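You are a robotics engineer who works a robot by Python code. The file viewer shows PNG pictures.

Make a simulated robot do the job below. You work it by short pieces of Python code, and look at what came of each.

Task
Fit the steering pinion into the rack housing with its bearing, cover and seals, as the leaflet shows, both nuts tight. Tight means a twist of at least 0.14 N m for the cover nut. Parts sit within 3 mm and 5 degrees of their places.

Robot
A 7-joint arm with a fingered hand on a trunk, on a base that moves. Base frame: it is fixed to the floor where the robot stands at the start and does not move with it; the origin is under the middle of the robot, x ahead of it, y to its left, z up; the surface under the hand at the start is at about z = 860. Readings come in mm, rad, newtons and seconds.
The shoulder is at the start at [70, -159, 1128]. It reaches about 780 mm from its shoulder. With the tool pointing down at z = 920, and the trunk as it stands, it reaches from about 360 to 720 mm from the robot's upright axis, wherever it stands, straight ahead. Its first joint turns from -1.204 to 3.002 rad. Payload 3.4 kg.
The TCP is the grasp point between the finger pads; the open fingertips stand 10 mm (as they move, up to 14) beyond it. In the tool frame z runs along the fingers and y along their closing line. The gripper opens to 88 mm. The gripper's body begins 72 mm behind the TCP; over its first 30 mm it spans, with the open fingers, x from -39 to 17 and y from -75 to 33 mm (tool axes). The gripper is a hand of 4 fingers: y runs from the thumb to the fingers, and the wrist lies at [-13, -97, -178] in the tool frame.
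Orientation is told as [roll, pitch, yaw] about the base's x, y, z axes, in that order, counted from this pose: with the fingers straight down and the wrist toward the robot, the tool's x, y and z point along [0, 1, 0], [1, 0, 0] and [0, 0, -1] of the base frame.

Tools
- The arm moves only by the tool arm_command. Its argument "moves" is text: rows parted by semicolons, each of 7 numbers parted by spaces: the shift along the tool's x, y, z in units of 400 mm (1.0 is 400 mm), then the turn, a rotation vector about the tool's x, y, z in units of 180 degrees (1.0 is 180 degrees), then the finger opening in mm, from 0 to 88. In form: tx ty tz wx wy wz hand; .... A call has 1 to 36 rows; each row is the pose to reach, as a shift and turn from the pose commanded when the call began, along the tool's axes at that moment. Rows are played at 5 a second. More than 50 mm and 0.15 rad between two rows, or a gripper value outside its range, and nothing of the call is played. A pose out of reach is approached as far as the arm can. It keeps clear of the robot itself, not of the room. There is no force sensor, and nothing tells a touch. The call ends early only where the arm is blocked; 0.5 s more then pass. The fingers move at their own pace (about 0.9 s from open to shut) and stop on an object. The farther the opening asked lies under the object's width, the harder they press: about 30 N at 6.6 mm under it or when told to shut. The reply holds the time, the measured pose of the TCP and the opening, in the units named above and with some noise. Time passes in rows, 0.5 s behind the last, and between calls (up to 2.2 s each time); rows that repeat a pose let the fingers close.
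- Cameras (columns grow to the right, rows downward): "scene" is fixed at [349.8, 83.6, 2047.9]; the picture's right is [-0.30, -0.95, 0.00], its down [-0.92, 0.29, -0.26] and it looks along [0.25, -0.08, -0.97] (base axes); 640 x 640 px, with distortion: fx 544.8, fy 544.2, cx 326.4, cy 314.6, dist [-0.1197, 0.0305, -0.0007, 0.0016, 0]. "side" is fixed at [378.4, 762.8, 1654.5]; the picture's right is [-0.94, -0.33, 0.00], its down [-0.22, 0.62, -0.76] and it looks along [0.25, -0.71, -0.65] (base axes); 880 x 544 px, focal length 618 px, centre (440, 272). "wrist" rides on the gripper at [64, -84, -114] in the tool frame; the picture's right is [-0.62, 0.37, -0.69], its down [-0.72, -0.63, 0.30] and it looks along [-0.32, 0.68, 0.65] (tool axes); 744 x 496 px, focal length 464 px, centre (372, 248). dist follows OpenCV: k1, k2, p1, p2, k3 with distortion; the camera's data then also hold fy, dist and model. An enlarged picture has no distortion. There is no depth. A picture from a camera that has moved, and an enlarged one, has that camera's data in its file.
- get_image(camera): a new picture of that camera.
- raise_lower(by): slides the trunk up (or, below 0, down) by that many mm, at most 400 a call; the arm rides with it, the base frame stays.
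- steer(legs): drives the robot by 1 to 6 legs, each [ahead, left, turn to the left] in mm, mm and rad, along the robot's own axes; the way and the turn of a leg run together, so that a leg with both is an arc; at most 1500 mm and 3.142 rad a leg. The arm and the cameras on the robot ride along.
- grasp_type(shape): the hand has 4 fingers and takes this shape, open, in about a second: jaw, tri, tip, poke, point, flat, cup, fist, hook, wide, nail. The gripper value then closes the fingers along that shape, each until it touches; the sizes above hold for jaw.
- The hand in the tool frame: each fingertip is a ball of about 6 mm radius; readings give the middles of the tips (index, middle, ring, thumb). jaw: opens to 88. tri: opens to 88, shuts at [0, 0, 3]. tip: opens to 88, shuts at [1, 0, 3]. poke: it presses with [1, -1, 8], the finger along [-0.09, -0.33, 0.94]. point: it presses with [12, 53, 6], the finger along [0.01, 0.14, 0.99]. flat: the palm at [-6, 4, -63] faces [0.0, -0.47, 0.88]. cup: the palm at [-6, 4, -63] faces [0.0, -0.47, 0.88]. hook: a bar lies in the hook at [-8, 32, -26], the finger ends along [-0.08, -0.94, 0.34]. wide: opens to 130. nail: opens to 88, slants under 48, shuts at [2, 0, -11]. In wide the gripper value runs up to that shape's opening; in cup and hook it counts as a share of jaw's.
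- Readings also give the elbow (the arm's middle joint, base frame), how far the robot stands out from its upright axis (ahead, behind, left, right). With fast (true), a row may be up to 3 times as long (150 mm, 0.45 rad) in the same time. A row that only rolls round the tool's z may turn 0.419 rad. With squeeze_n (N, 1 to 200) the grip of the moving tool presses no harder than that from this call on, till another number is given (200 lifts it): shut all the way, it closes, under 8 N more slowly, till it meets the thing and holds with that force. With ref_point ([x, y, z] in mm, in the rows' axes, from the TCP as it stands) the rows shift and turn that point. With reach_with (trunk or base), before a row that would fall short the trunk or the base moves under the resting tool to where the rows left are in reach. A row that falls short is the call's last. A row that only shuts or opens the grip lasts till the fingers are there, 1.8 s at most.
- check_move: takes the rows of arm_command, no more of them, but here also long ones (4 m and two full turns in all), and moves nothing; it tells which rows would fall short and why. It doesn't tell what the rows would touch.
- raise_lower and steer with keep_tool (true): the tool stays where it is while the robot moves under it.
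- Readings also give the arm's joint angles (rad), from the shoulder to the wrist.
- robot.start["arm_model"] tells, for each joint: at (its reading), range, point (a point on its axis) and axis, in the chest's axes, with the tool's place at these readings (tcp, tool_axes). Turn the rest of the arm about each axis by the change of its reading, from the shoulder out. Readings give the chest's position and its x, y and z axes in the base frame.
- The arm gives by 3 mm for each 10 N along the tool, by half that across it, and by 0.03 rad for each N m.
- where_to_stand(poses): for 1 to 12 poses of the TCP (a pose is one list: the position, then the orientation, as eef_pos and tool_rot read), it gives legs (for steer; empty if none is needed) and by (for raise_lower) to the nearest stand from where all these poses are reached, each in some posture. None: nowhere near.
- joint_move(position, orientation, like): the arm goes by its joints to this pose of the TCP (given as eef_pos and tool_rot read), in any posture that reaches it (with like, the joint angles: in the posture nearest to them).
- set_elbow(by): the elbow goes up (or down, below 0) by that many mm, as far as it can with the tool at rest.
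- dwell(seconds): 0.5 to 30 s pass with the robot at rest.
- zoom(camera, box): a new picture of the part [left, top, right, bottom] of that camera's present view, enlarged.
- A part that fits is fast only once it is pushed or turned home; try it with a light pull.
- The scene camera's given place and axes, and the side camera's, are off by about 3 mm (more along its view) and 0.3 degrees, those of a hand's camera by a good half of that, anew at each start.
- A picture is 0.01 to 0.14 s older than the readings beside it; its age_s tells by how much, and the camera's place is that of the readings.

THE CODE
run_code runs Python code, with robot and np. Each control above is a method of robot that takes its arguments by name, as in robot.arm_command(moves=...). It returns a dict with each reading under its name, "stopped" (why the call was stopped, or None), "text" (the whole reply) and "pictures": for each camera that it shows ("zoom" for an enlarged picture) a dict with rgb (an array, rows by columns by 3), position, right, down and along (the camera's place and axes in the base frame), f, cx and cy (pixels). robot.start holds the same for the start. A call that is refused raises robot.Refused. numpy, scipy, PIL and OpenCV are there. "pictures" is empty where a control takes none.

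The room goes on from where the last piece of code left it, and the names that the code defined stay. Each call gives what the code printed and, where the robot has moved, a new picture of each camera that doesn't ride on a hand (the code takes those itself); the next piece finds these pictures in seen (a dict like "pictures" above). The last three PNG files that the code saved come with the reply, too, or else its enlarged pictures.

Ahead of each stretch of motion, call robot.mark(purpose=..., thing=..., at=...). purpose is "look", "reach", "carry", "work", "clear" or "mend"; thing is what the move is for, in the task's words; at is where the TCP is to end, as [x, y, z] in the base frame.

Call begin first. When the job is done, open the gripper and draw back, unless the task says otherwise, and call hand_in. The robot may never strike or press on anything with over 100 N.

Request:
begin()

```text
The code runs in /workdir/runs/start0.
t: 0.0
eef_pos: [453.2, 62.7, 1181.4]
tool_rot: [0.003, 0.001, -0.002]
gripper_width: 87.7
shape: jaw
fingertips: [[5.0, 49.1, 1.7], [-9.2, 49.9, 3.0], [-23.6, 49.9, -0.6], [0.6, -49.5, 1.0]]
joint angles: [2.55, 0.293, 1.23, 1.681, 1.871, 1.307, -1.847]
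elbow: [232.5, -213.7, 1350.1]
trunk travel left (down, up): [-750.0, 90.0]
robot x, y, heading: [-0.7, -3.0, 0.0]
stands out: [517.0, 225.0, 226.0, 279.0]
chest position: [0.0, -1.2, 1127.9]
chest axes: [[1.0, 0.0, -0.0005], [0.0, 1.0, 0.0006], [0.0005, -0.0006, 1.0]]
at 0 s; pictures: scene, side
```

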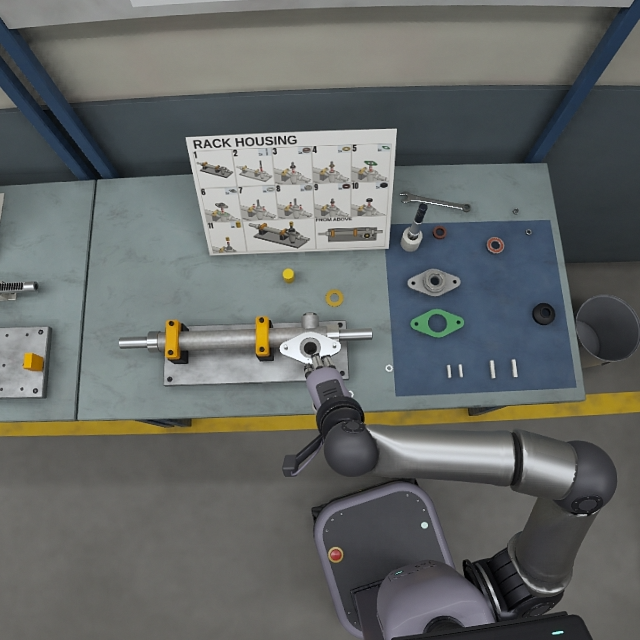

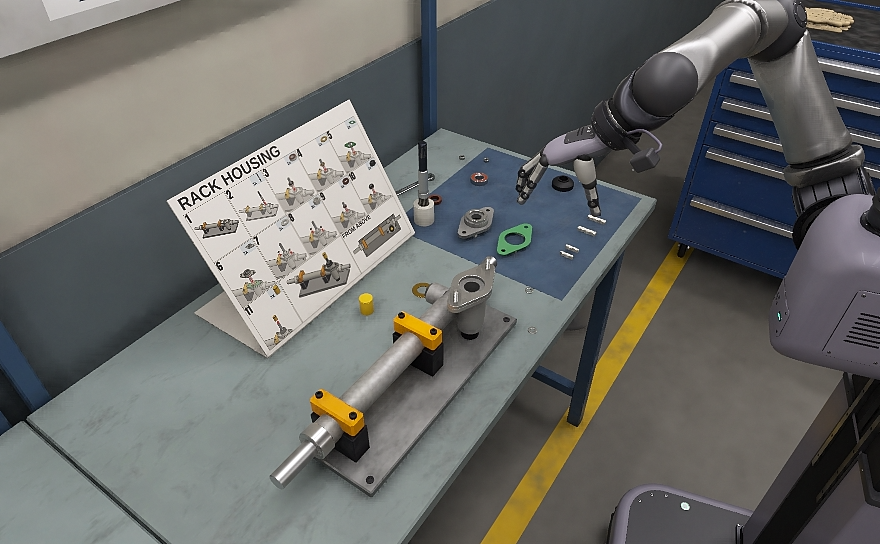

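```python
from PIL import Image
import cv2
print(robot.start.keys())
print(robot.start['arm_model'])
def save(p,name):
    Image.fromarray(p['rgb']).save(name)
def Z(cam,box,name=None):
    r=robot.zoom(camera=cam,box=box)
    p=r['pictures']['zoom']
    if name: save(p,name)
    return p
p=Z('scene',[180,120,300,240],'a.png');print(p['rgb'].shape,{k:v for k,v in p.items() if k!='rgb'})
p=Z('scene',[285,120,405,240],'b.png')
p=Z('scene',[180,120,405,270],'c.png')
```

```text
dict_keys(['stopped', 'text', 't', 'eef_pos', 'tool_rot', 'gripper_width', 'shape', 'fingertips', 'joint angles', 'elbow', 'trunk travel left (down, up)', 'robot x, y, heading', 'stands out', 'chest position', 'chest axes', 'pictures', 'arm_model'])
{'at': [2.54975, 0.29287, 1.22993, 1.68075, 1.87134, 1.30795, -1.84726], 'range': [[-1.15192, 2.96706], [-0.40143, 2.56563], [-2.56563, 2.56563], [0.03491, 2.51327], [-2.86234, 2.86234], [-2.00713, 2.00713], [-3.00197, 3.00197]], 'point': [[69.5, -91.4, 0.4], [69.5, -158.1, 0.4], [114.3, -182.3, 67.1], [231.0, -212.9, 223.9], [282.0, -131.4, 242.0], [355.1, 53.2, 232.4], [388.2, 53.1, 188.5]], 'axis': [[0.0, -1.0, 0.0006], [0.8302, -0.0004, -0.5575], [0.5338, -0.2882, 0.795], [-0.7286, 0.3204, 0.6054], [0.368, 0.9286, -0.0485], [-0.7675, 0.2738, -0.5797], [0.6026, -0.0006, -0.7981]], 'slides': [False, False, False, False, False, False, False], 'tcp': [452.2, 65.7, 54.7], 'tool_axes': [[0.001, 1.0, 0.0], [1.0, -0.001, 0.001], [0.001, 0.0, -1.0]]}
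(640, 640, 3) {'position': array([ 349.8,   83.6, 2047.9]), 'right': array([-0.3015, -0.9535,  0.    ]), 'down': array([-0.9207,  0.2912, -0.2599]), 'along': array([ 0.2478, -0.0784, -0.9656]), 'f': 2796.5, 'cx': 773.4, 'cy': 1024.4, 'age_s': 0.023}
at 0 s; pictures: a.png, b.png, c.png
```

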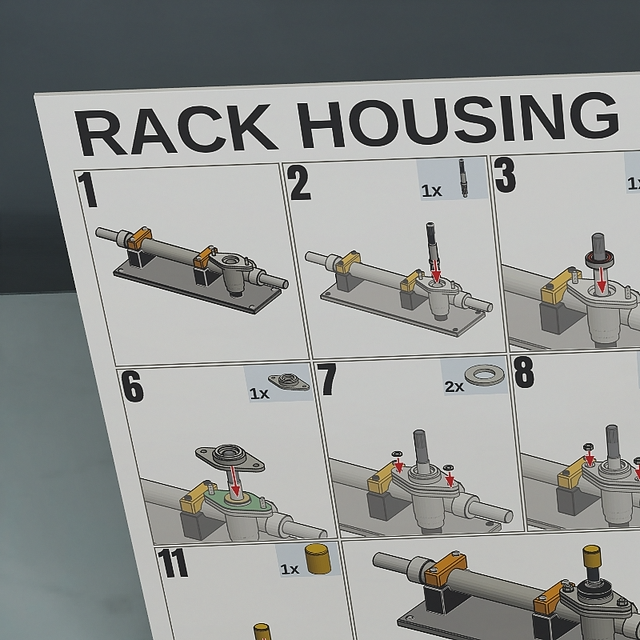

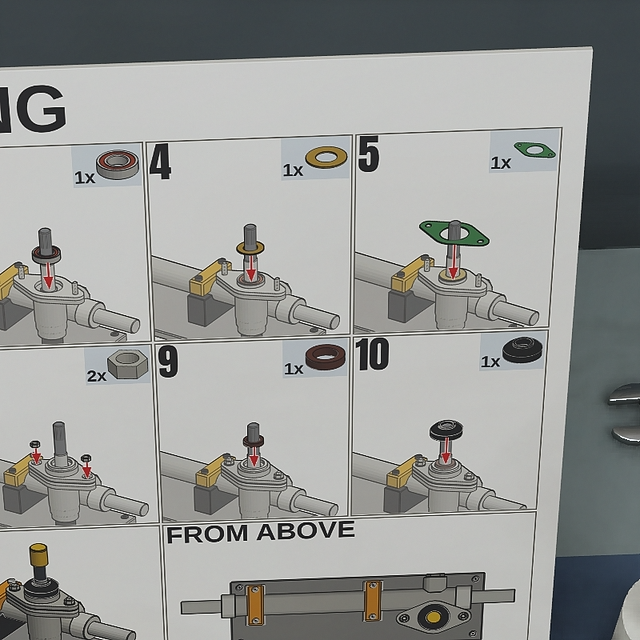

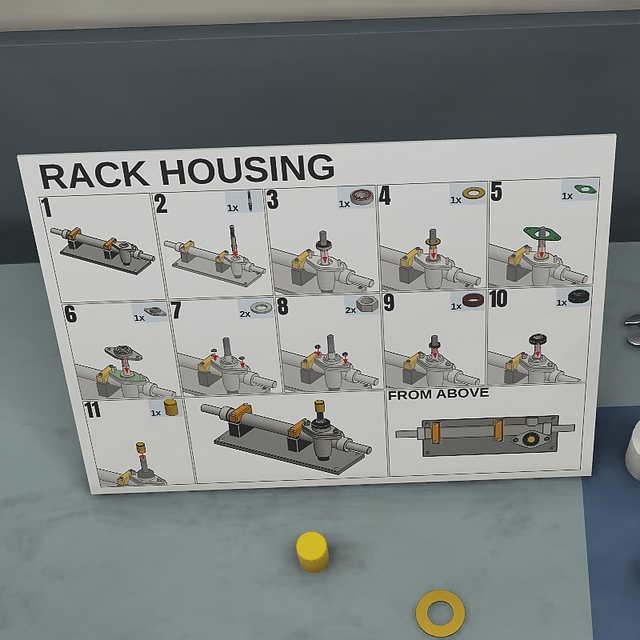

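```python
p=Z('scene',[230,140,320,230],'a.png')
p=Z('scene',[305,140,395,230],'b.png')
p=Z('scene',[200,185,300,265],'c.png')
```

```text
at 0 s; pictures: a.png, b.png, c.png
```

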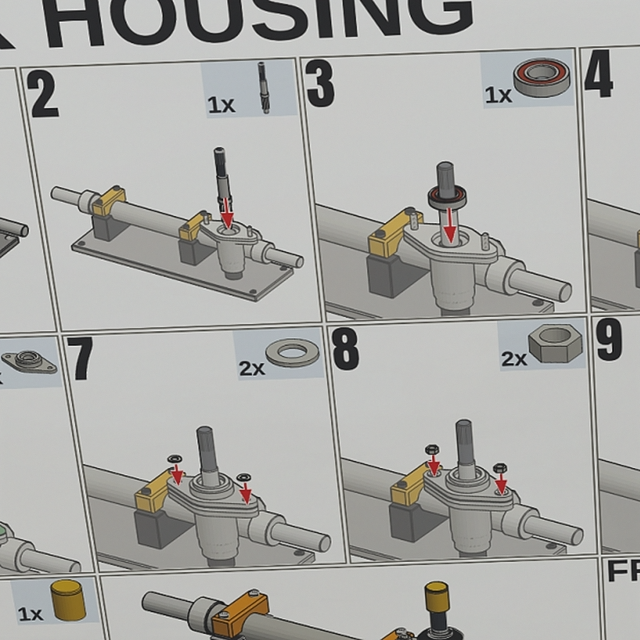

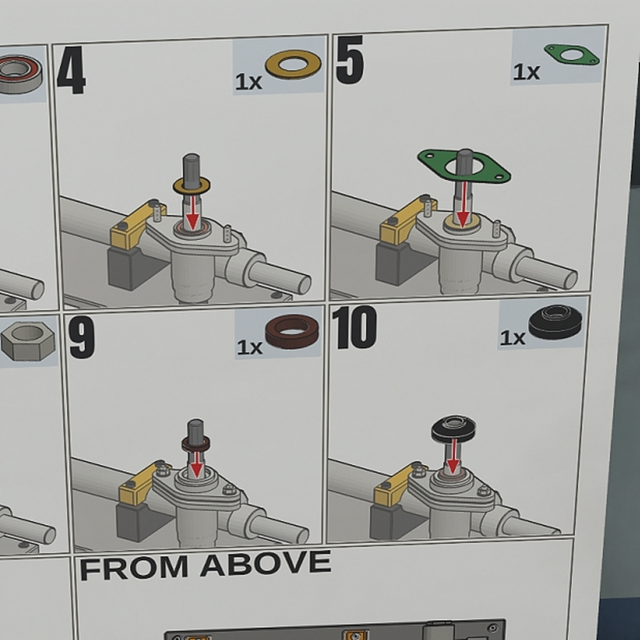

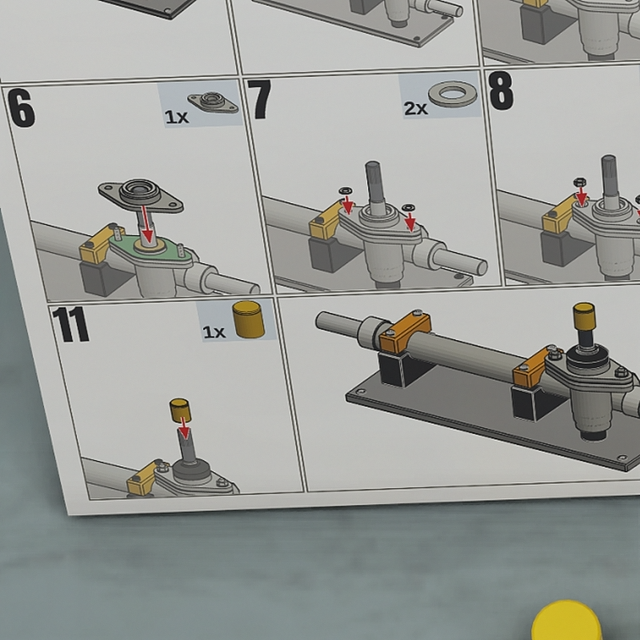

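```python
p=Z('scene',[385,180,495,290],'a.png')
p=Z('scene',[465,190,575,340],'b.png')
p=Z('scene',[380,270,530,400],'c.png')
```

```text
at 0 s; pictures: a.png, b.png, c.png
```

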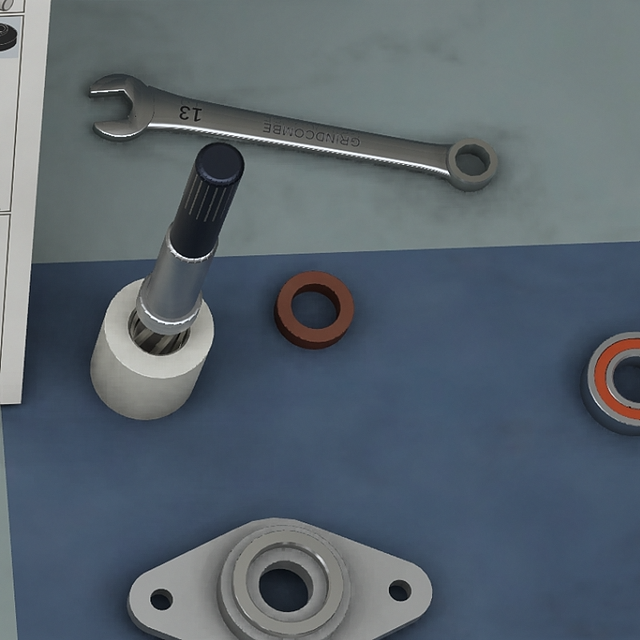

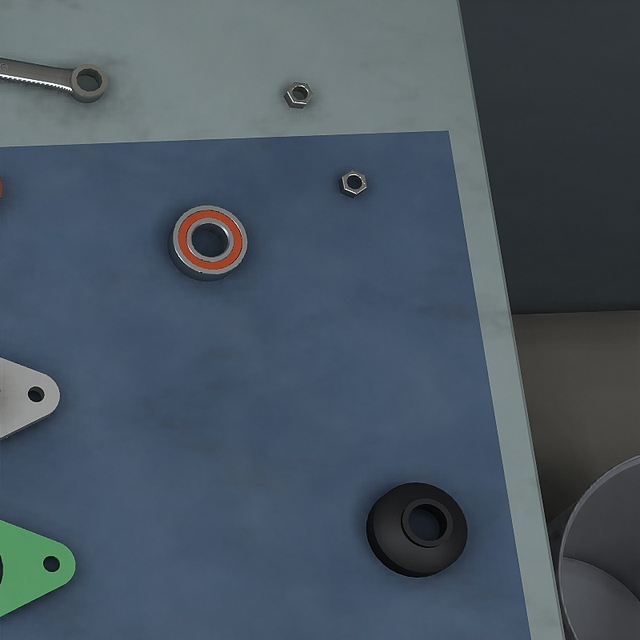

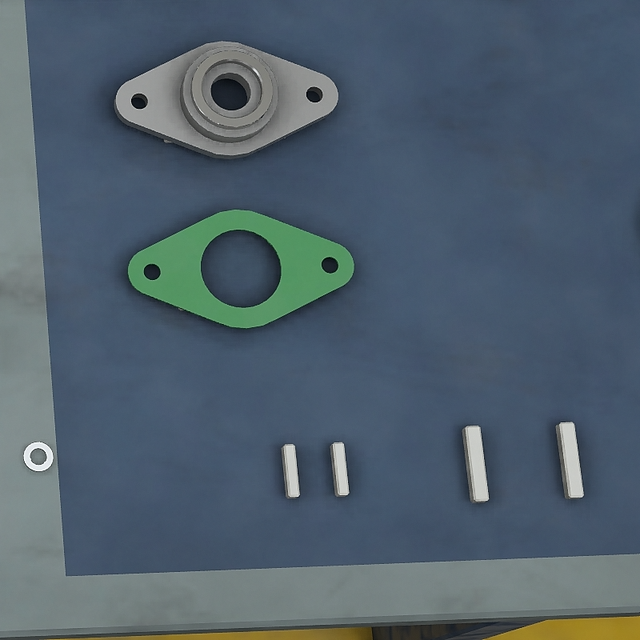

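```python
p=Z('side',[390,130,530,240],'a.png');print(p['rgb'].shape)
p=Z('side',[400,240,560,350],'b.png')
p=Z('side',[480,160,630,270],'c.png')
```

```text
(544, 880, 3)
at 0 s; pictures: a.png, b.png, c.png
```

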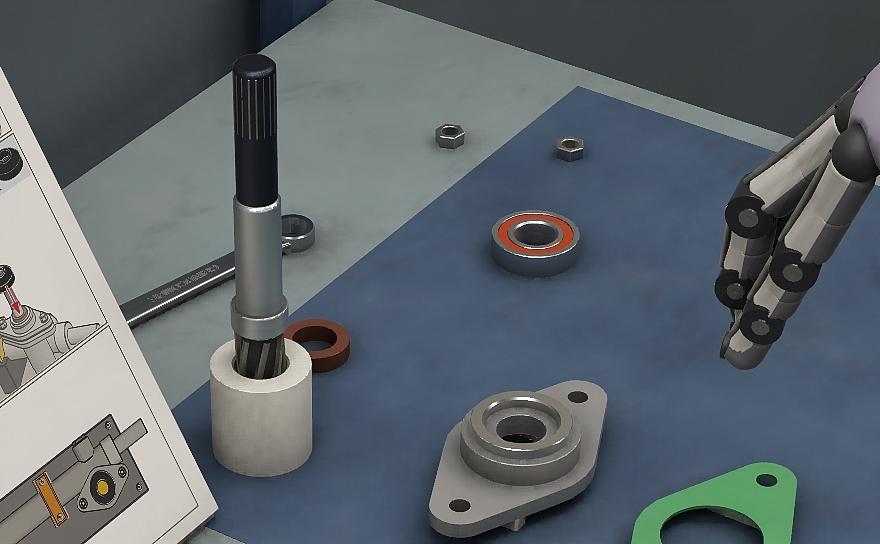

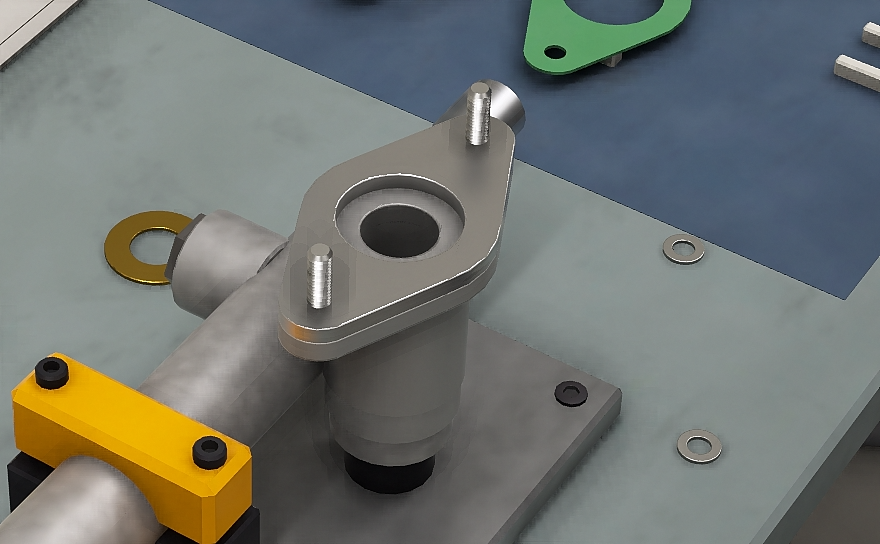

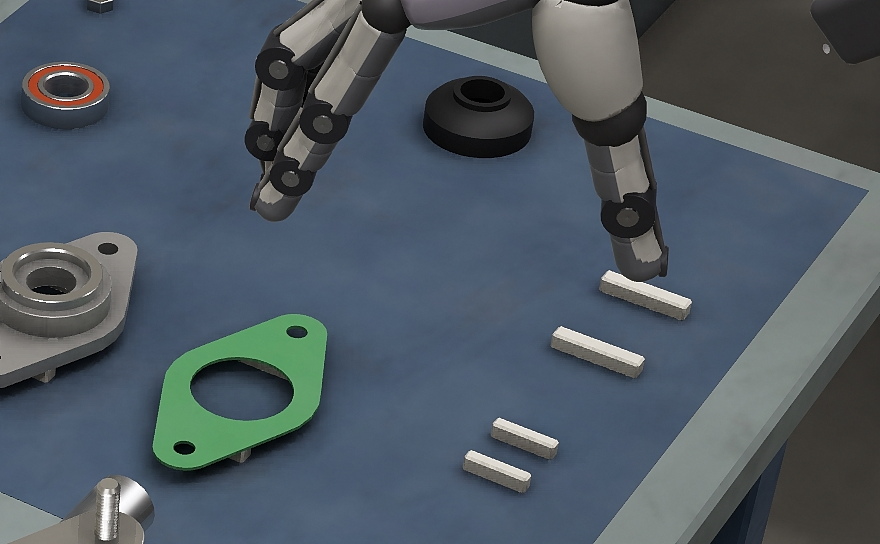

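```python
from scipy.spatial.transform import Rotation as Rot
r=robot.get_image(camera='wrist')
print(r['text'])
p=r['pictures']['wrist'];print({k:v for k,v in p.items() if k!='rgb'})
save(p,'a.png')
W0=p
print({k:{kk:vv for kk,vv in v.items() if kk!='rgb'} for k,v in robot.start['pictures'].items()})
p=Z('scene',[270,280,380,390],'b.png')
p=Z('side',[330,270,440,340],'c.png')
```

```text
taken
{'position': array([ 370.2,  128.9, 1297.4]), 'right': array([ 0.3688, -0.6215,  0.6911]), 'down': array([-0.63  , -0.7139, -0.3059]), 'along': array([ 0.6835, -0.3225, -0.6548]), 'f': 464.5, 'cx': 372.0, 'cy': 248.0, 'age_s': 0.053}
{'scene': {'position': array([ 349.8,   83.6, 2047.9]), 'right': array([-0.3015, -0.9535,  0.    ]), 'down': array([-0.9207,  0.2912, -0.2599]), 'along': array([ 0.2478, -0.0784, -0.9656]), 'f': 544.8, 'cx': 326.4, 'cy': 314.6, 'fy': 544.2, 'dist': array([-0.1197,  0.0305, -0.0007,  0.0016,  0.    ]), 'model': 'radial', 'age_s': 0.023}, 'wrist': {'position': array([ 370.2,  128.9, 1297.4]), 'right': array([ 0.3688, -0.6215,  0.6911]), 'down': array([-0.63  , -0.7139, -0.3059]), 'along': array([ 0.6835, -0.3225, -0.6548]), 'f': 464.5, 'cx': 372.0, 'cy': 248.0, 'age_s': 0.053}, 'side': {'position': array([ 378.4,  762.8, 1654.5]), 'right': array([-0.9435, -0.3314,  0.    ]), 'down': array([-0.2166,  0.6166, -0.7569]), 'along': array([ 0.2508, -0.7141, -0.6536]), 'f': 618.5, 'cx': 440.0, 'cy': 272.0, 'age_s': 0.024}}
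at 0 s; pictures: a.png, b.png, c.png
```

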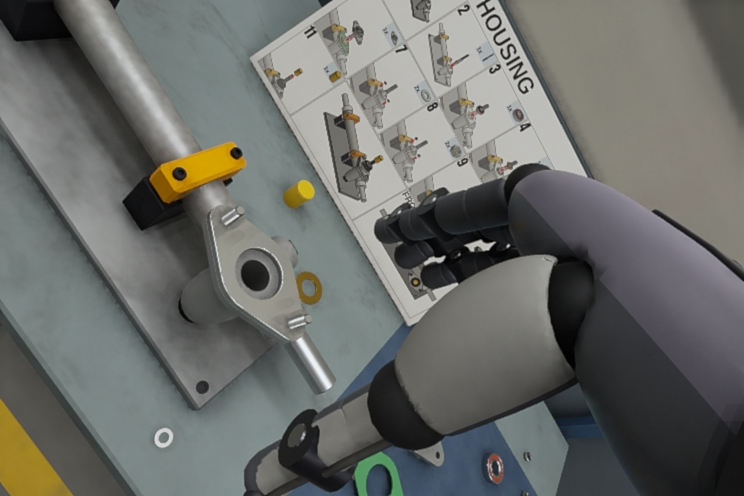

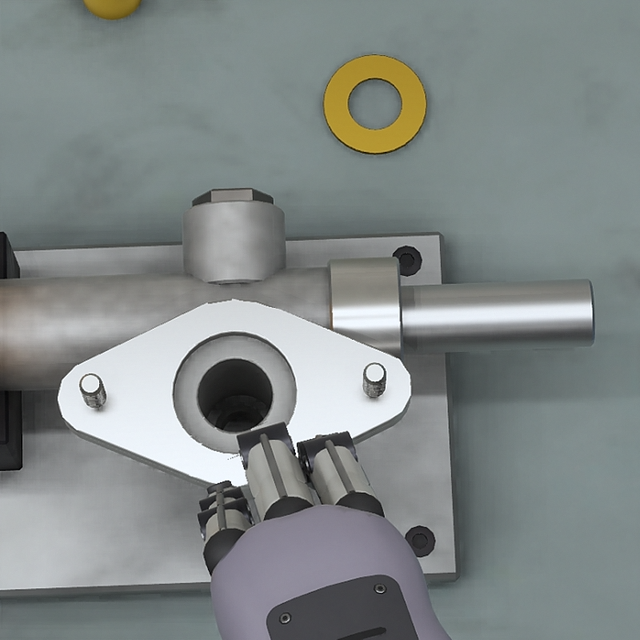

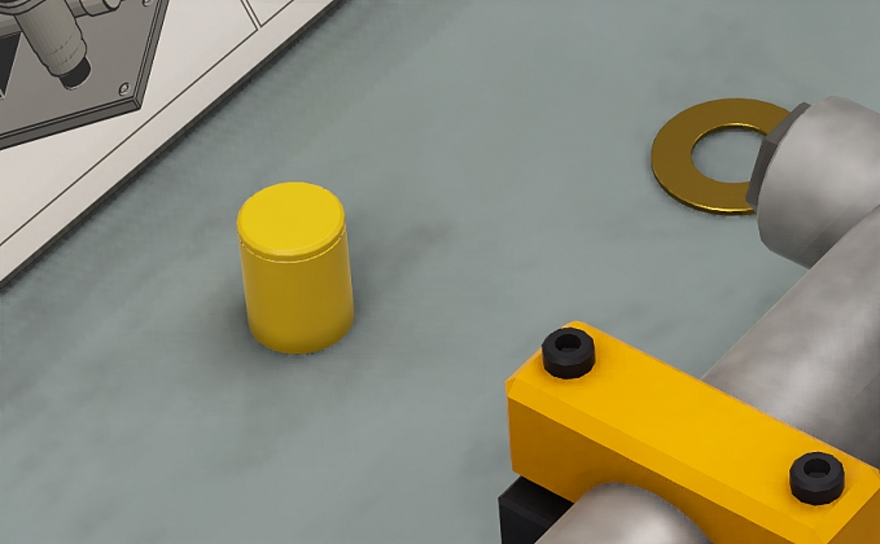

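```python
def ray(p,u,v):
    d=p['along']+p['right']*(u-p['cx'])/p['f']+p['down']*(v-p['cy'])/p.get('fy',p['f'])
    return np.array(p['position'],float),d/np.linalg.norm(d)
def proj(p,X):
    X=np.asarray(X,float)-p['position']
    z=X@p['along']
    return np.stack([p['cx']+p['f']*(X@p['right'])/z,p['cy']+p.get('fy',p['f'])*(X@p['down'])/z],-1)
def tri(obs):
    A=np.zeros((3,3));b=np.zeros(3);L=[]
    for p,u,v in obs:
        o,d=ray(p,u,v);M=np.eye(3)-np.outer(d,d);A+=M;b+=M@o;L.append((o,M))
    X=np.linalg.solve(A,b)
    return X,[round(float(np.linalg.norm(M@(X-o))),2) for o,M in L]
def onz(p,u,v,z):
    o,d=ray(p,u,v);return o+d*(z-o[2])/d[2]
np.set_printoptions(precision=2,suppress=True,linewidth=150)
P={}
P['h_scene']=Z('scene',[265,300,355,390],'a.png')
P['h_side']=Z('side',[420,245,540,319],'b.png')
P['h_wrist']=Z('wrist',[160,195,385,345],'c.png')
for k,v in P.items(): print(k,v['f'],v['cx'],v['cy'],v['rgb'].shape)
```

```text
h_scene 3854.9 436.5 103.6 (640, 640, 3)
h_side 4535.8 146.7 198.7 (544, 880, 3)
h_wrist 1535.8 701.0 175.3 (496, 744, 3)
at 0 s; pictures: a.png, b.png, c.png
```

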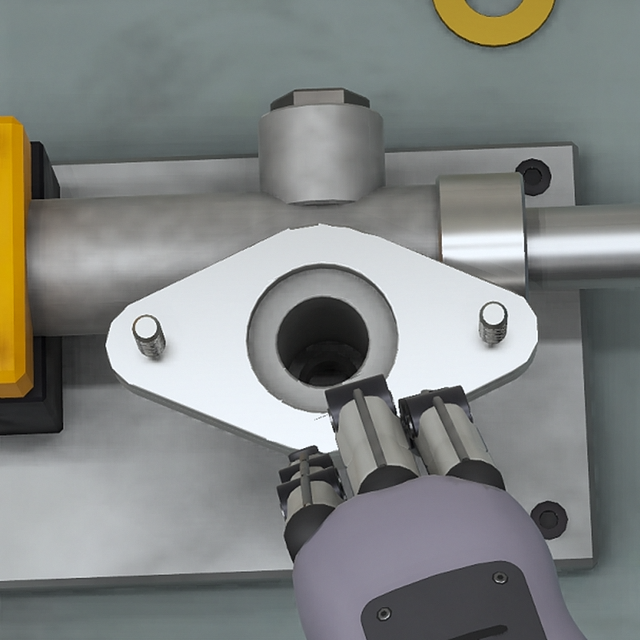

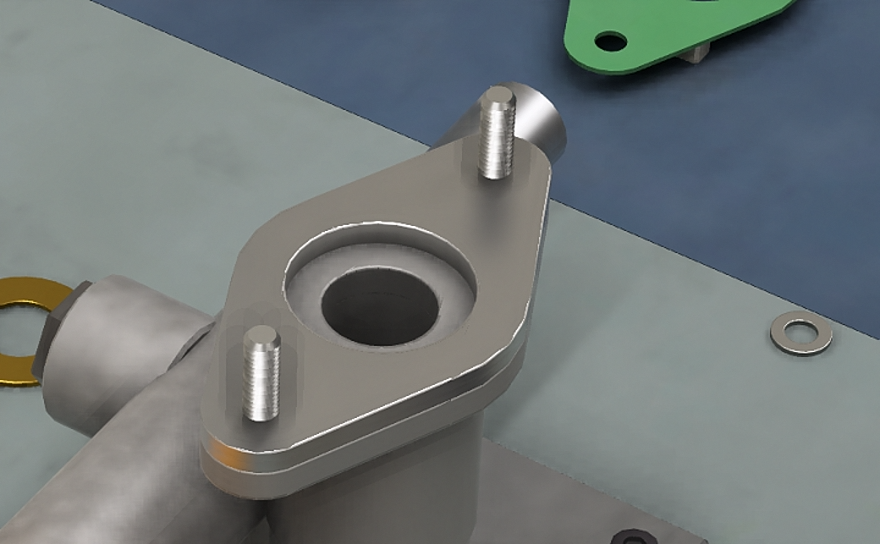

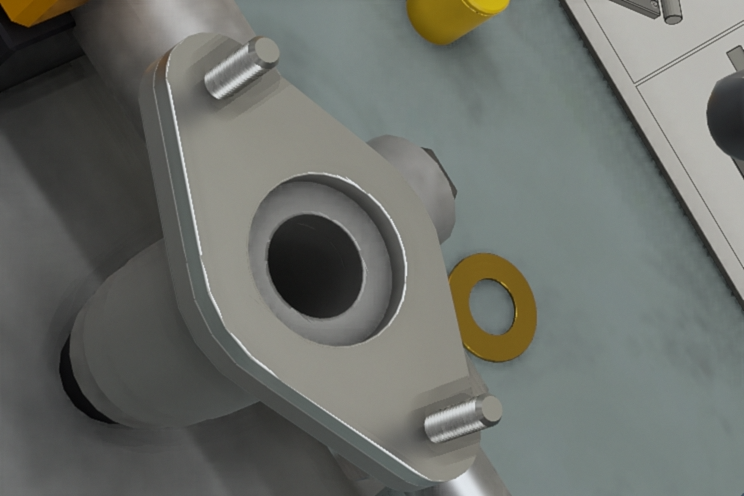

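```python
hs,hd,hw=P['h_scene'],P['h_side'],P['h_wrist']
F={'studL':[(hs,147,327),(hd,261.5,333),(hw,266,50)],
   'studR':[(hs,494.5,313.5),(hd,499.5,94),(hw,491,409)],
   'bore':[(hs,322.5,338),(hd,381,284),(hw,327.5,259)],
   'inner':[(hs,323,341.5),(hd,380.5,306),(hw,315,266)]}
for k,o in F.items():
    print(k,tri(o),tri(o[:2])[0],tri(o[1:])[0],tri([o[0],o[2]])[0])
P['p_scene']=Z('scene',[385,185,465,265],'a.png')
P['p_side']=Z('side',[350,135,510,234],'b.png')
P['p_wrist']=Z('wrist',[340,390,580,496],'c.png')
```

```text
studL (array([ 583.23,   96.97, 1015.86]), [5.58, 3.5, 2.49]) [ 583.33   94.67 1012.61] [ 585.91   98.53 1016.13] [ 576.67   97.01 1026.02]
studR (array([ 558.53,    4.68, 1015.13]), [5.51, 3.19, 2.55]) [ 558.1     2.63 1012.76] [ 561.13    5.92 1015.5 ] [ 554.41    5.9  1021.09]
bore (array([570.51,  51.15, 994.14]), [5.65, 3.6, 2.46]) [570.37  48.97 991.53] [573.16  52.57 994.51] [ 565.08   52.05 1002.6 ]
inner (array([570.68,  51.02, 987.78]), [5.5, 3.34, 2.47]) [570.48  48.9  985.03] [573.25  52.41 988.16] [565.26  51.93 996.77]
at 0 s; pictures: a.png, b.png, c.png
```

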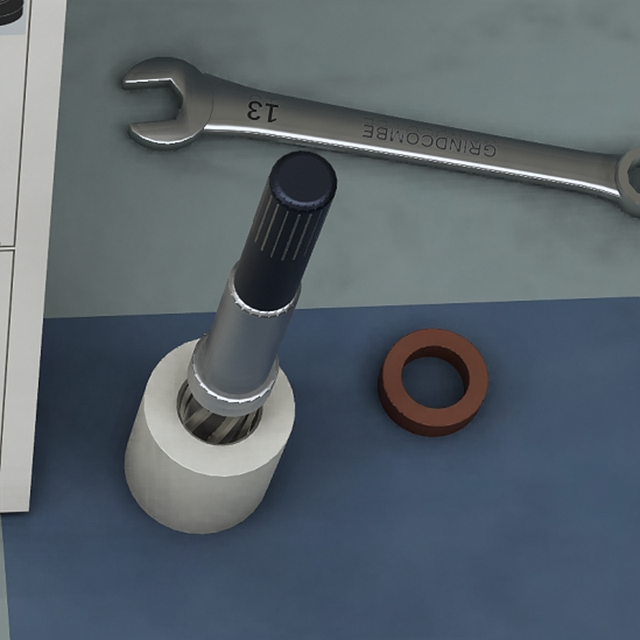

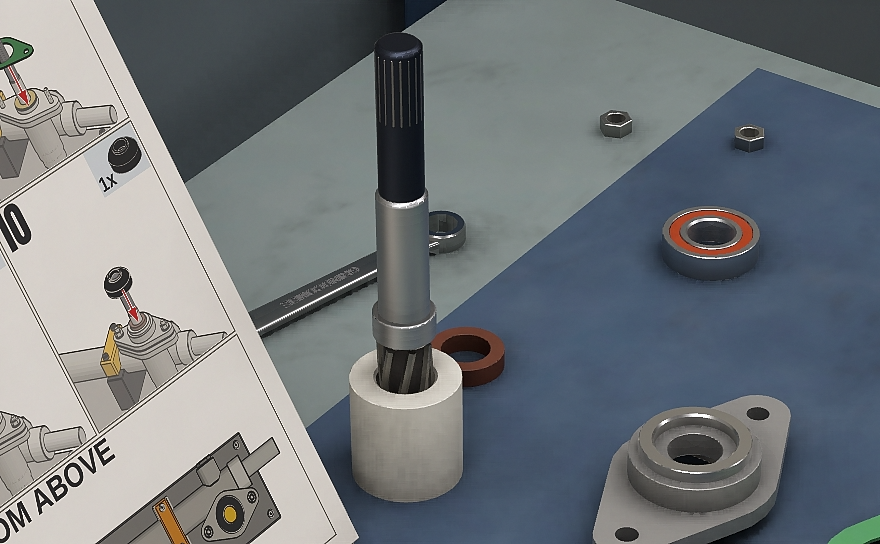

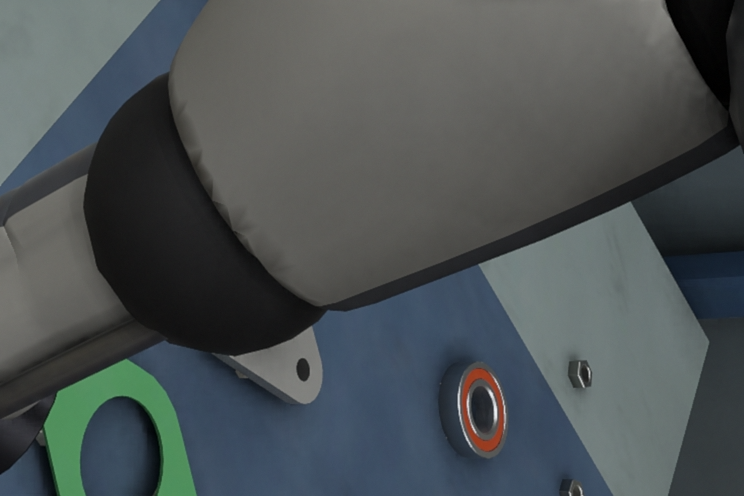

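```python
for i in range(5):
    r=robot.get_image(camera='wrist');p=r['pictures']['wrist']
    print(r.keys() if i==0 else '',p['position'],p['along']*100,p['right']*100)
P['n_scene']=Z('scene',[470,185,550,265],'a.png')
P['n_side']=Z('side',[440,135,560,209],'b.png')
P['n_wrist']=Z('wrist',[410,416,530+10,496],'c.png')
```

```text
dict_keys(['stopped', 'text', 'taken', 'pictures']) [ 370.2  128.9 1297.4] [ 68.35 -32.25 -65.48] [ 36.88 -62.15  69.11]
 [ 370.2  128.9 1297.4] [ 68.35 -32.25 -65.48] [ 36.88 -62.15  69.11]
 [ 370.2  128.9 1297.4] [ 68.35 -32.25 -65.48] [ 36.88 -62.15  69.11]
 [ 370.2  128.9 1297.4] [ 68.35 -32.25 -65.48] [ 36.88 -62.15  69.11]
 [ 370.2  128.9 1297.4] [ 68.35 -32.25 -65.48] [ 36.88 -62.15  69.11]
at 0 s; pictures: a.png, b.png, c.png
```

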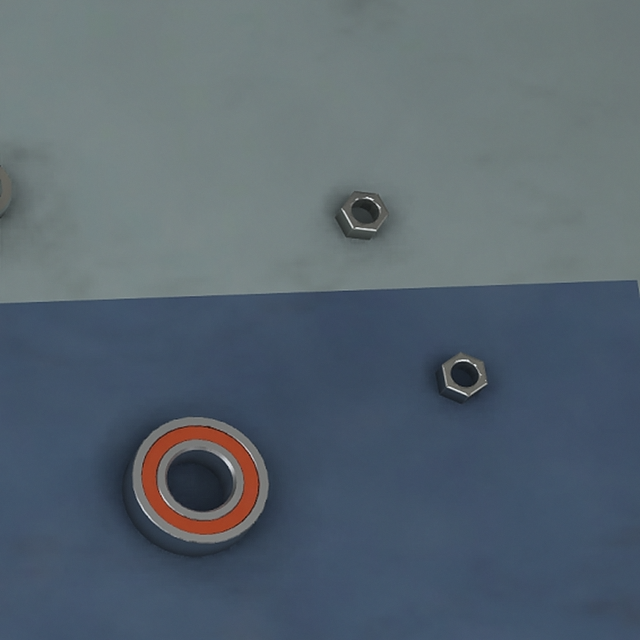

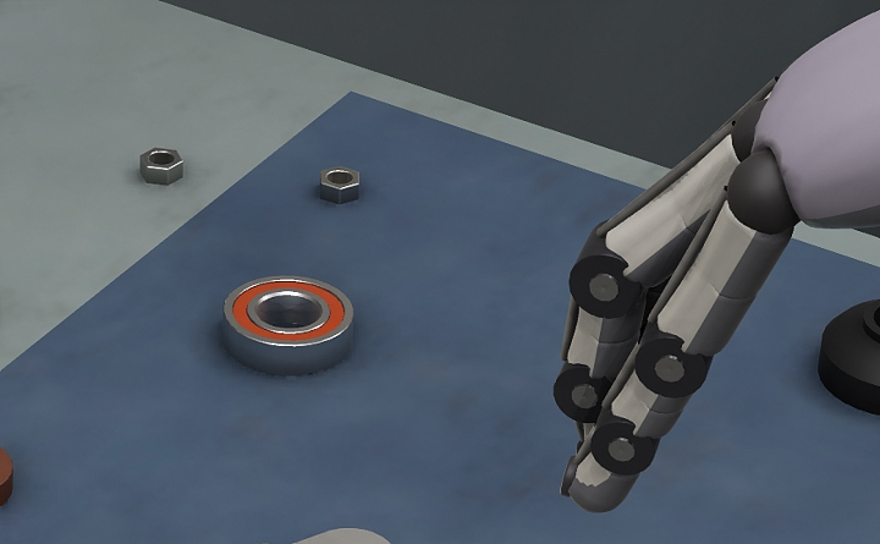

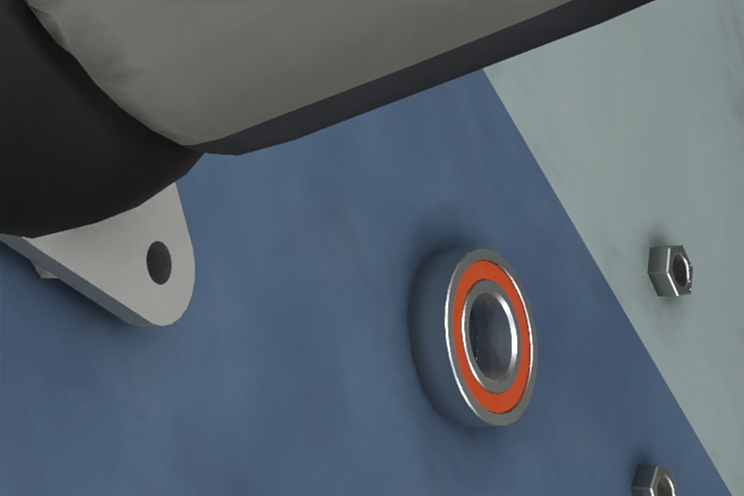

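```python
P['g_scene']=Z('scene',[375,260,495,380],'a.png')
P['g_side']=Z('side',[440,185,570,265],'b.png')
P['w_side']=Z('side',[460,270,580,344],'c.png')
```

```text
at 0 s; pictures: a.png, b.png, c.png
```

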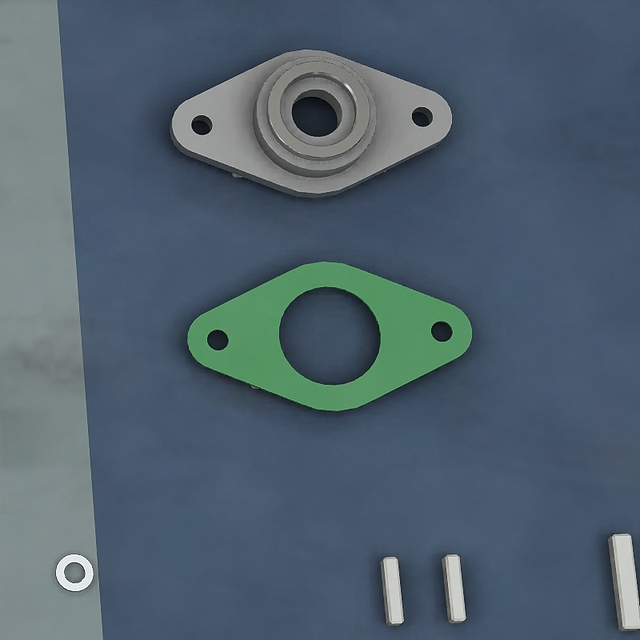

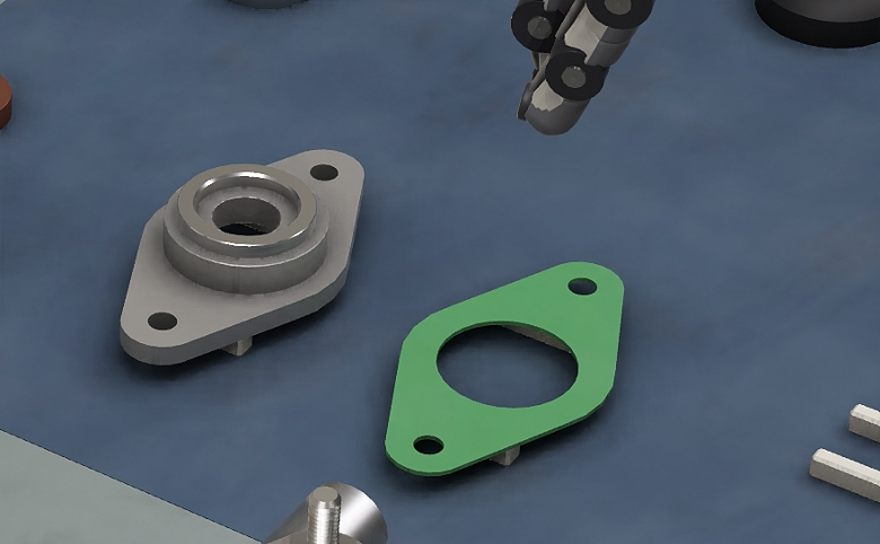

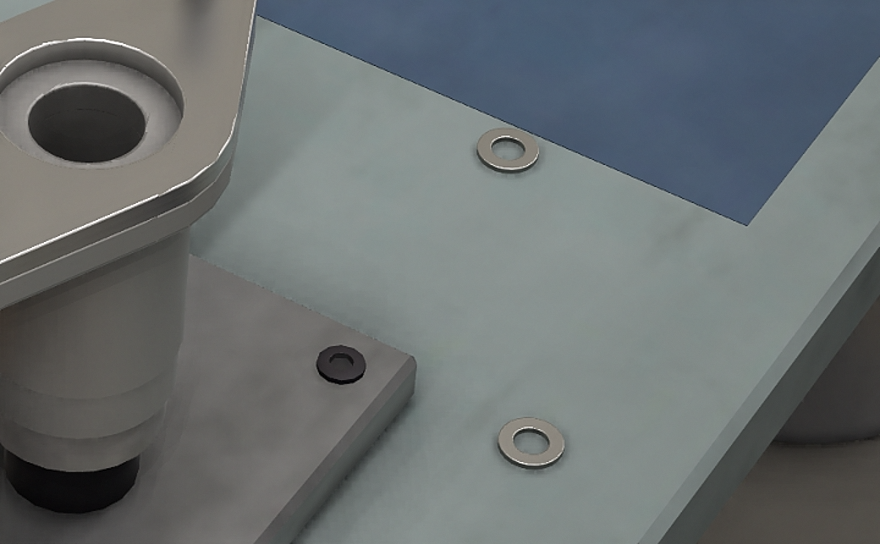

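```python
P['c_scene']=Z('scene',[245,260,355,370],'a.png')
P['c_side']=Z('side',[335,272,455,346],'b.png')
P['c_wrist']=Z('wrist',[140,125,335,255],'c.png')
```

```text
at 0 s; pictures: a.png, b.png, c.png
```

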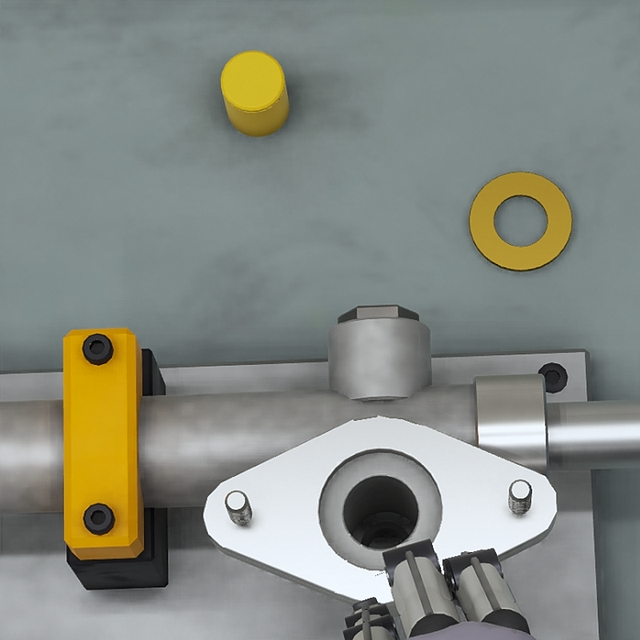

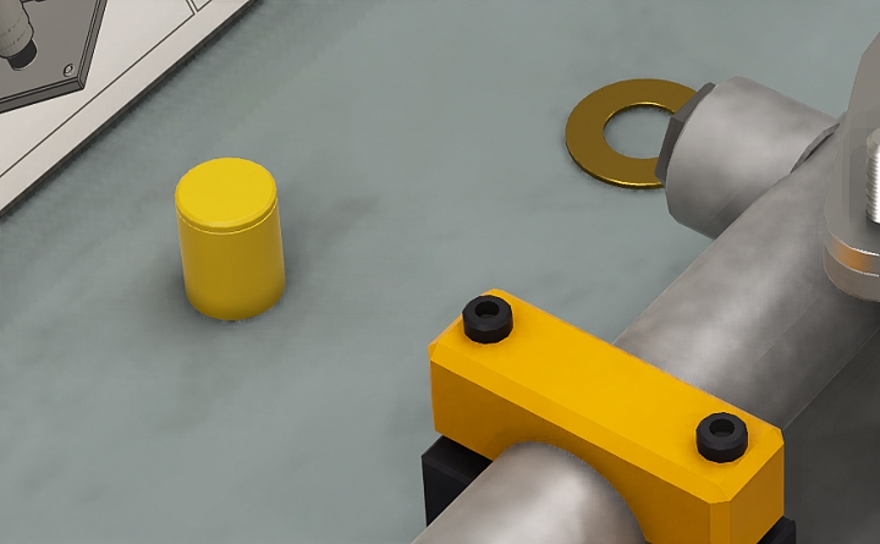

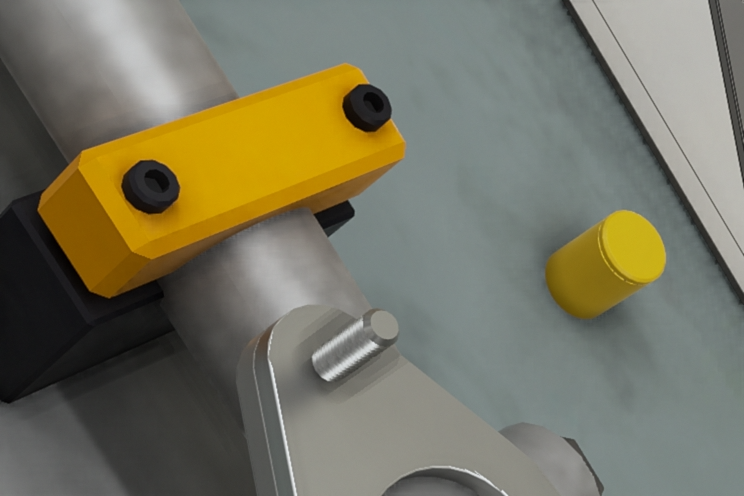

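```python
P['w_wrist']=Z('wrist',[120,365,270,465],'a.png')
P['l_scene']=Z('scene',[115,295,215,395],'b.png')
P['l_side']=Z('side',[260,380,440,491],'c.png')
```

```text
at 0 s; pictures: a.png, b.png, c.png
```

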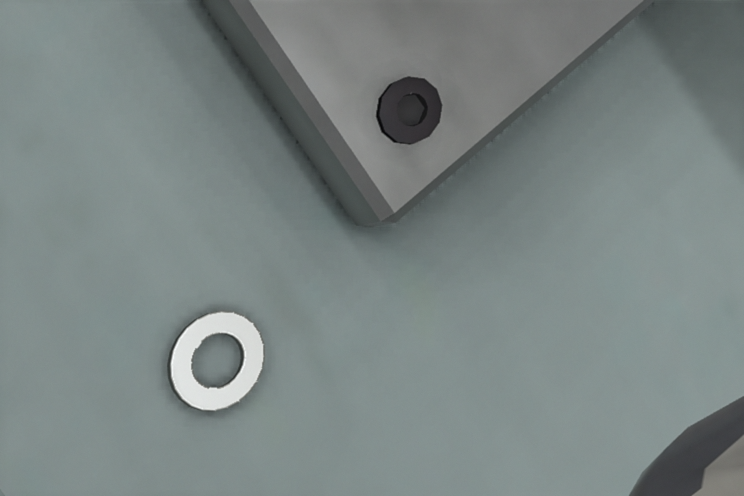

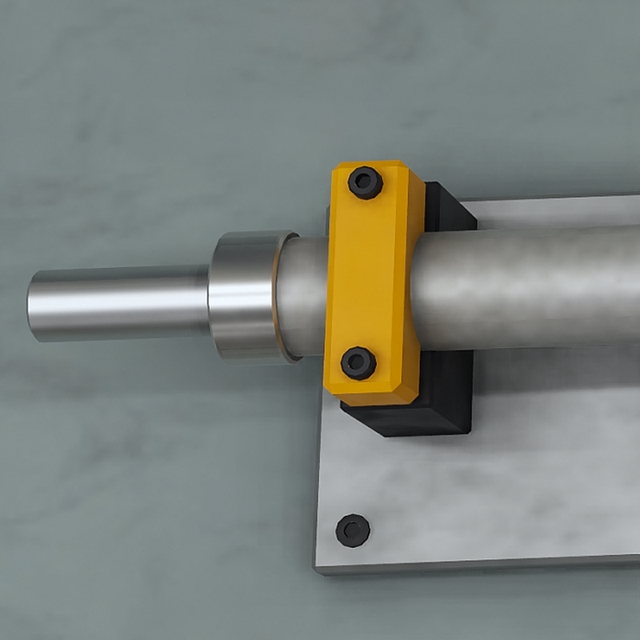

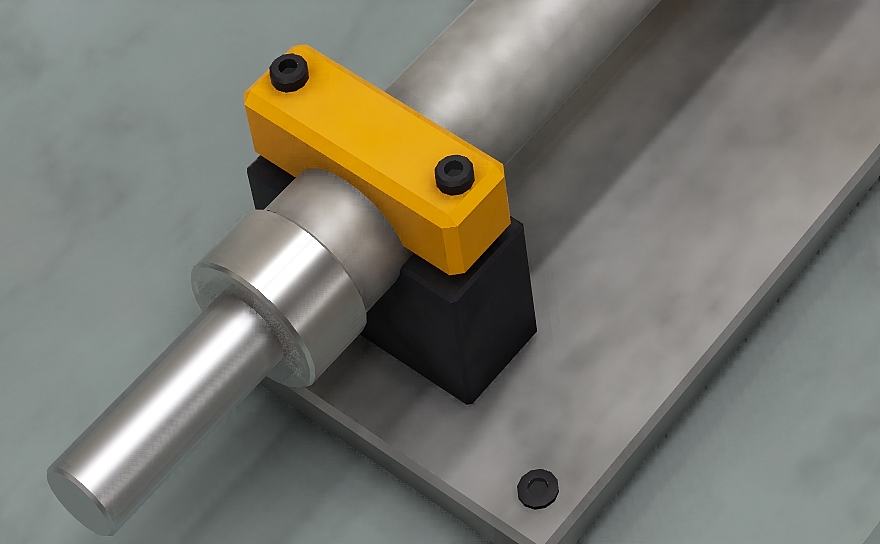

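```python
P['b_scene']=Z('scene',[480,285,590,395],'a.png')
P['b_side']=Z('side',[500,160,620,234],'b.png')
P['f_wrist']=Z('wrist',[350,190,500,290],'c.png')
```

```text
at 0 s; pictures: a.png, b.png, c.png
```

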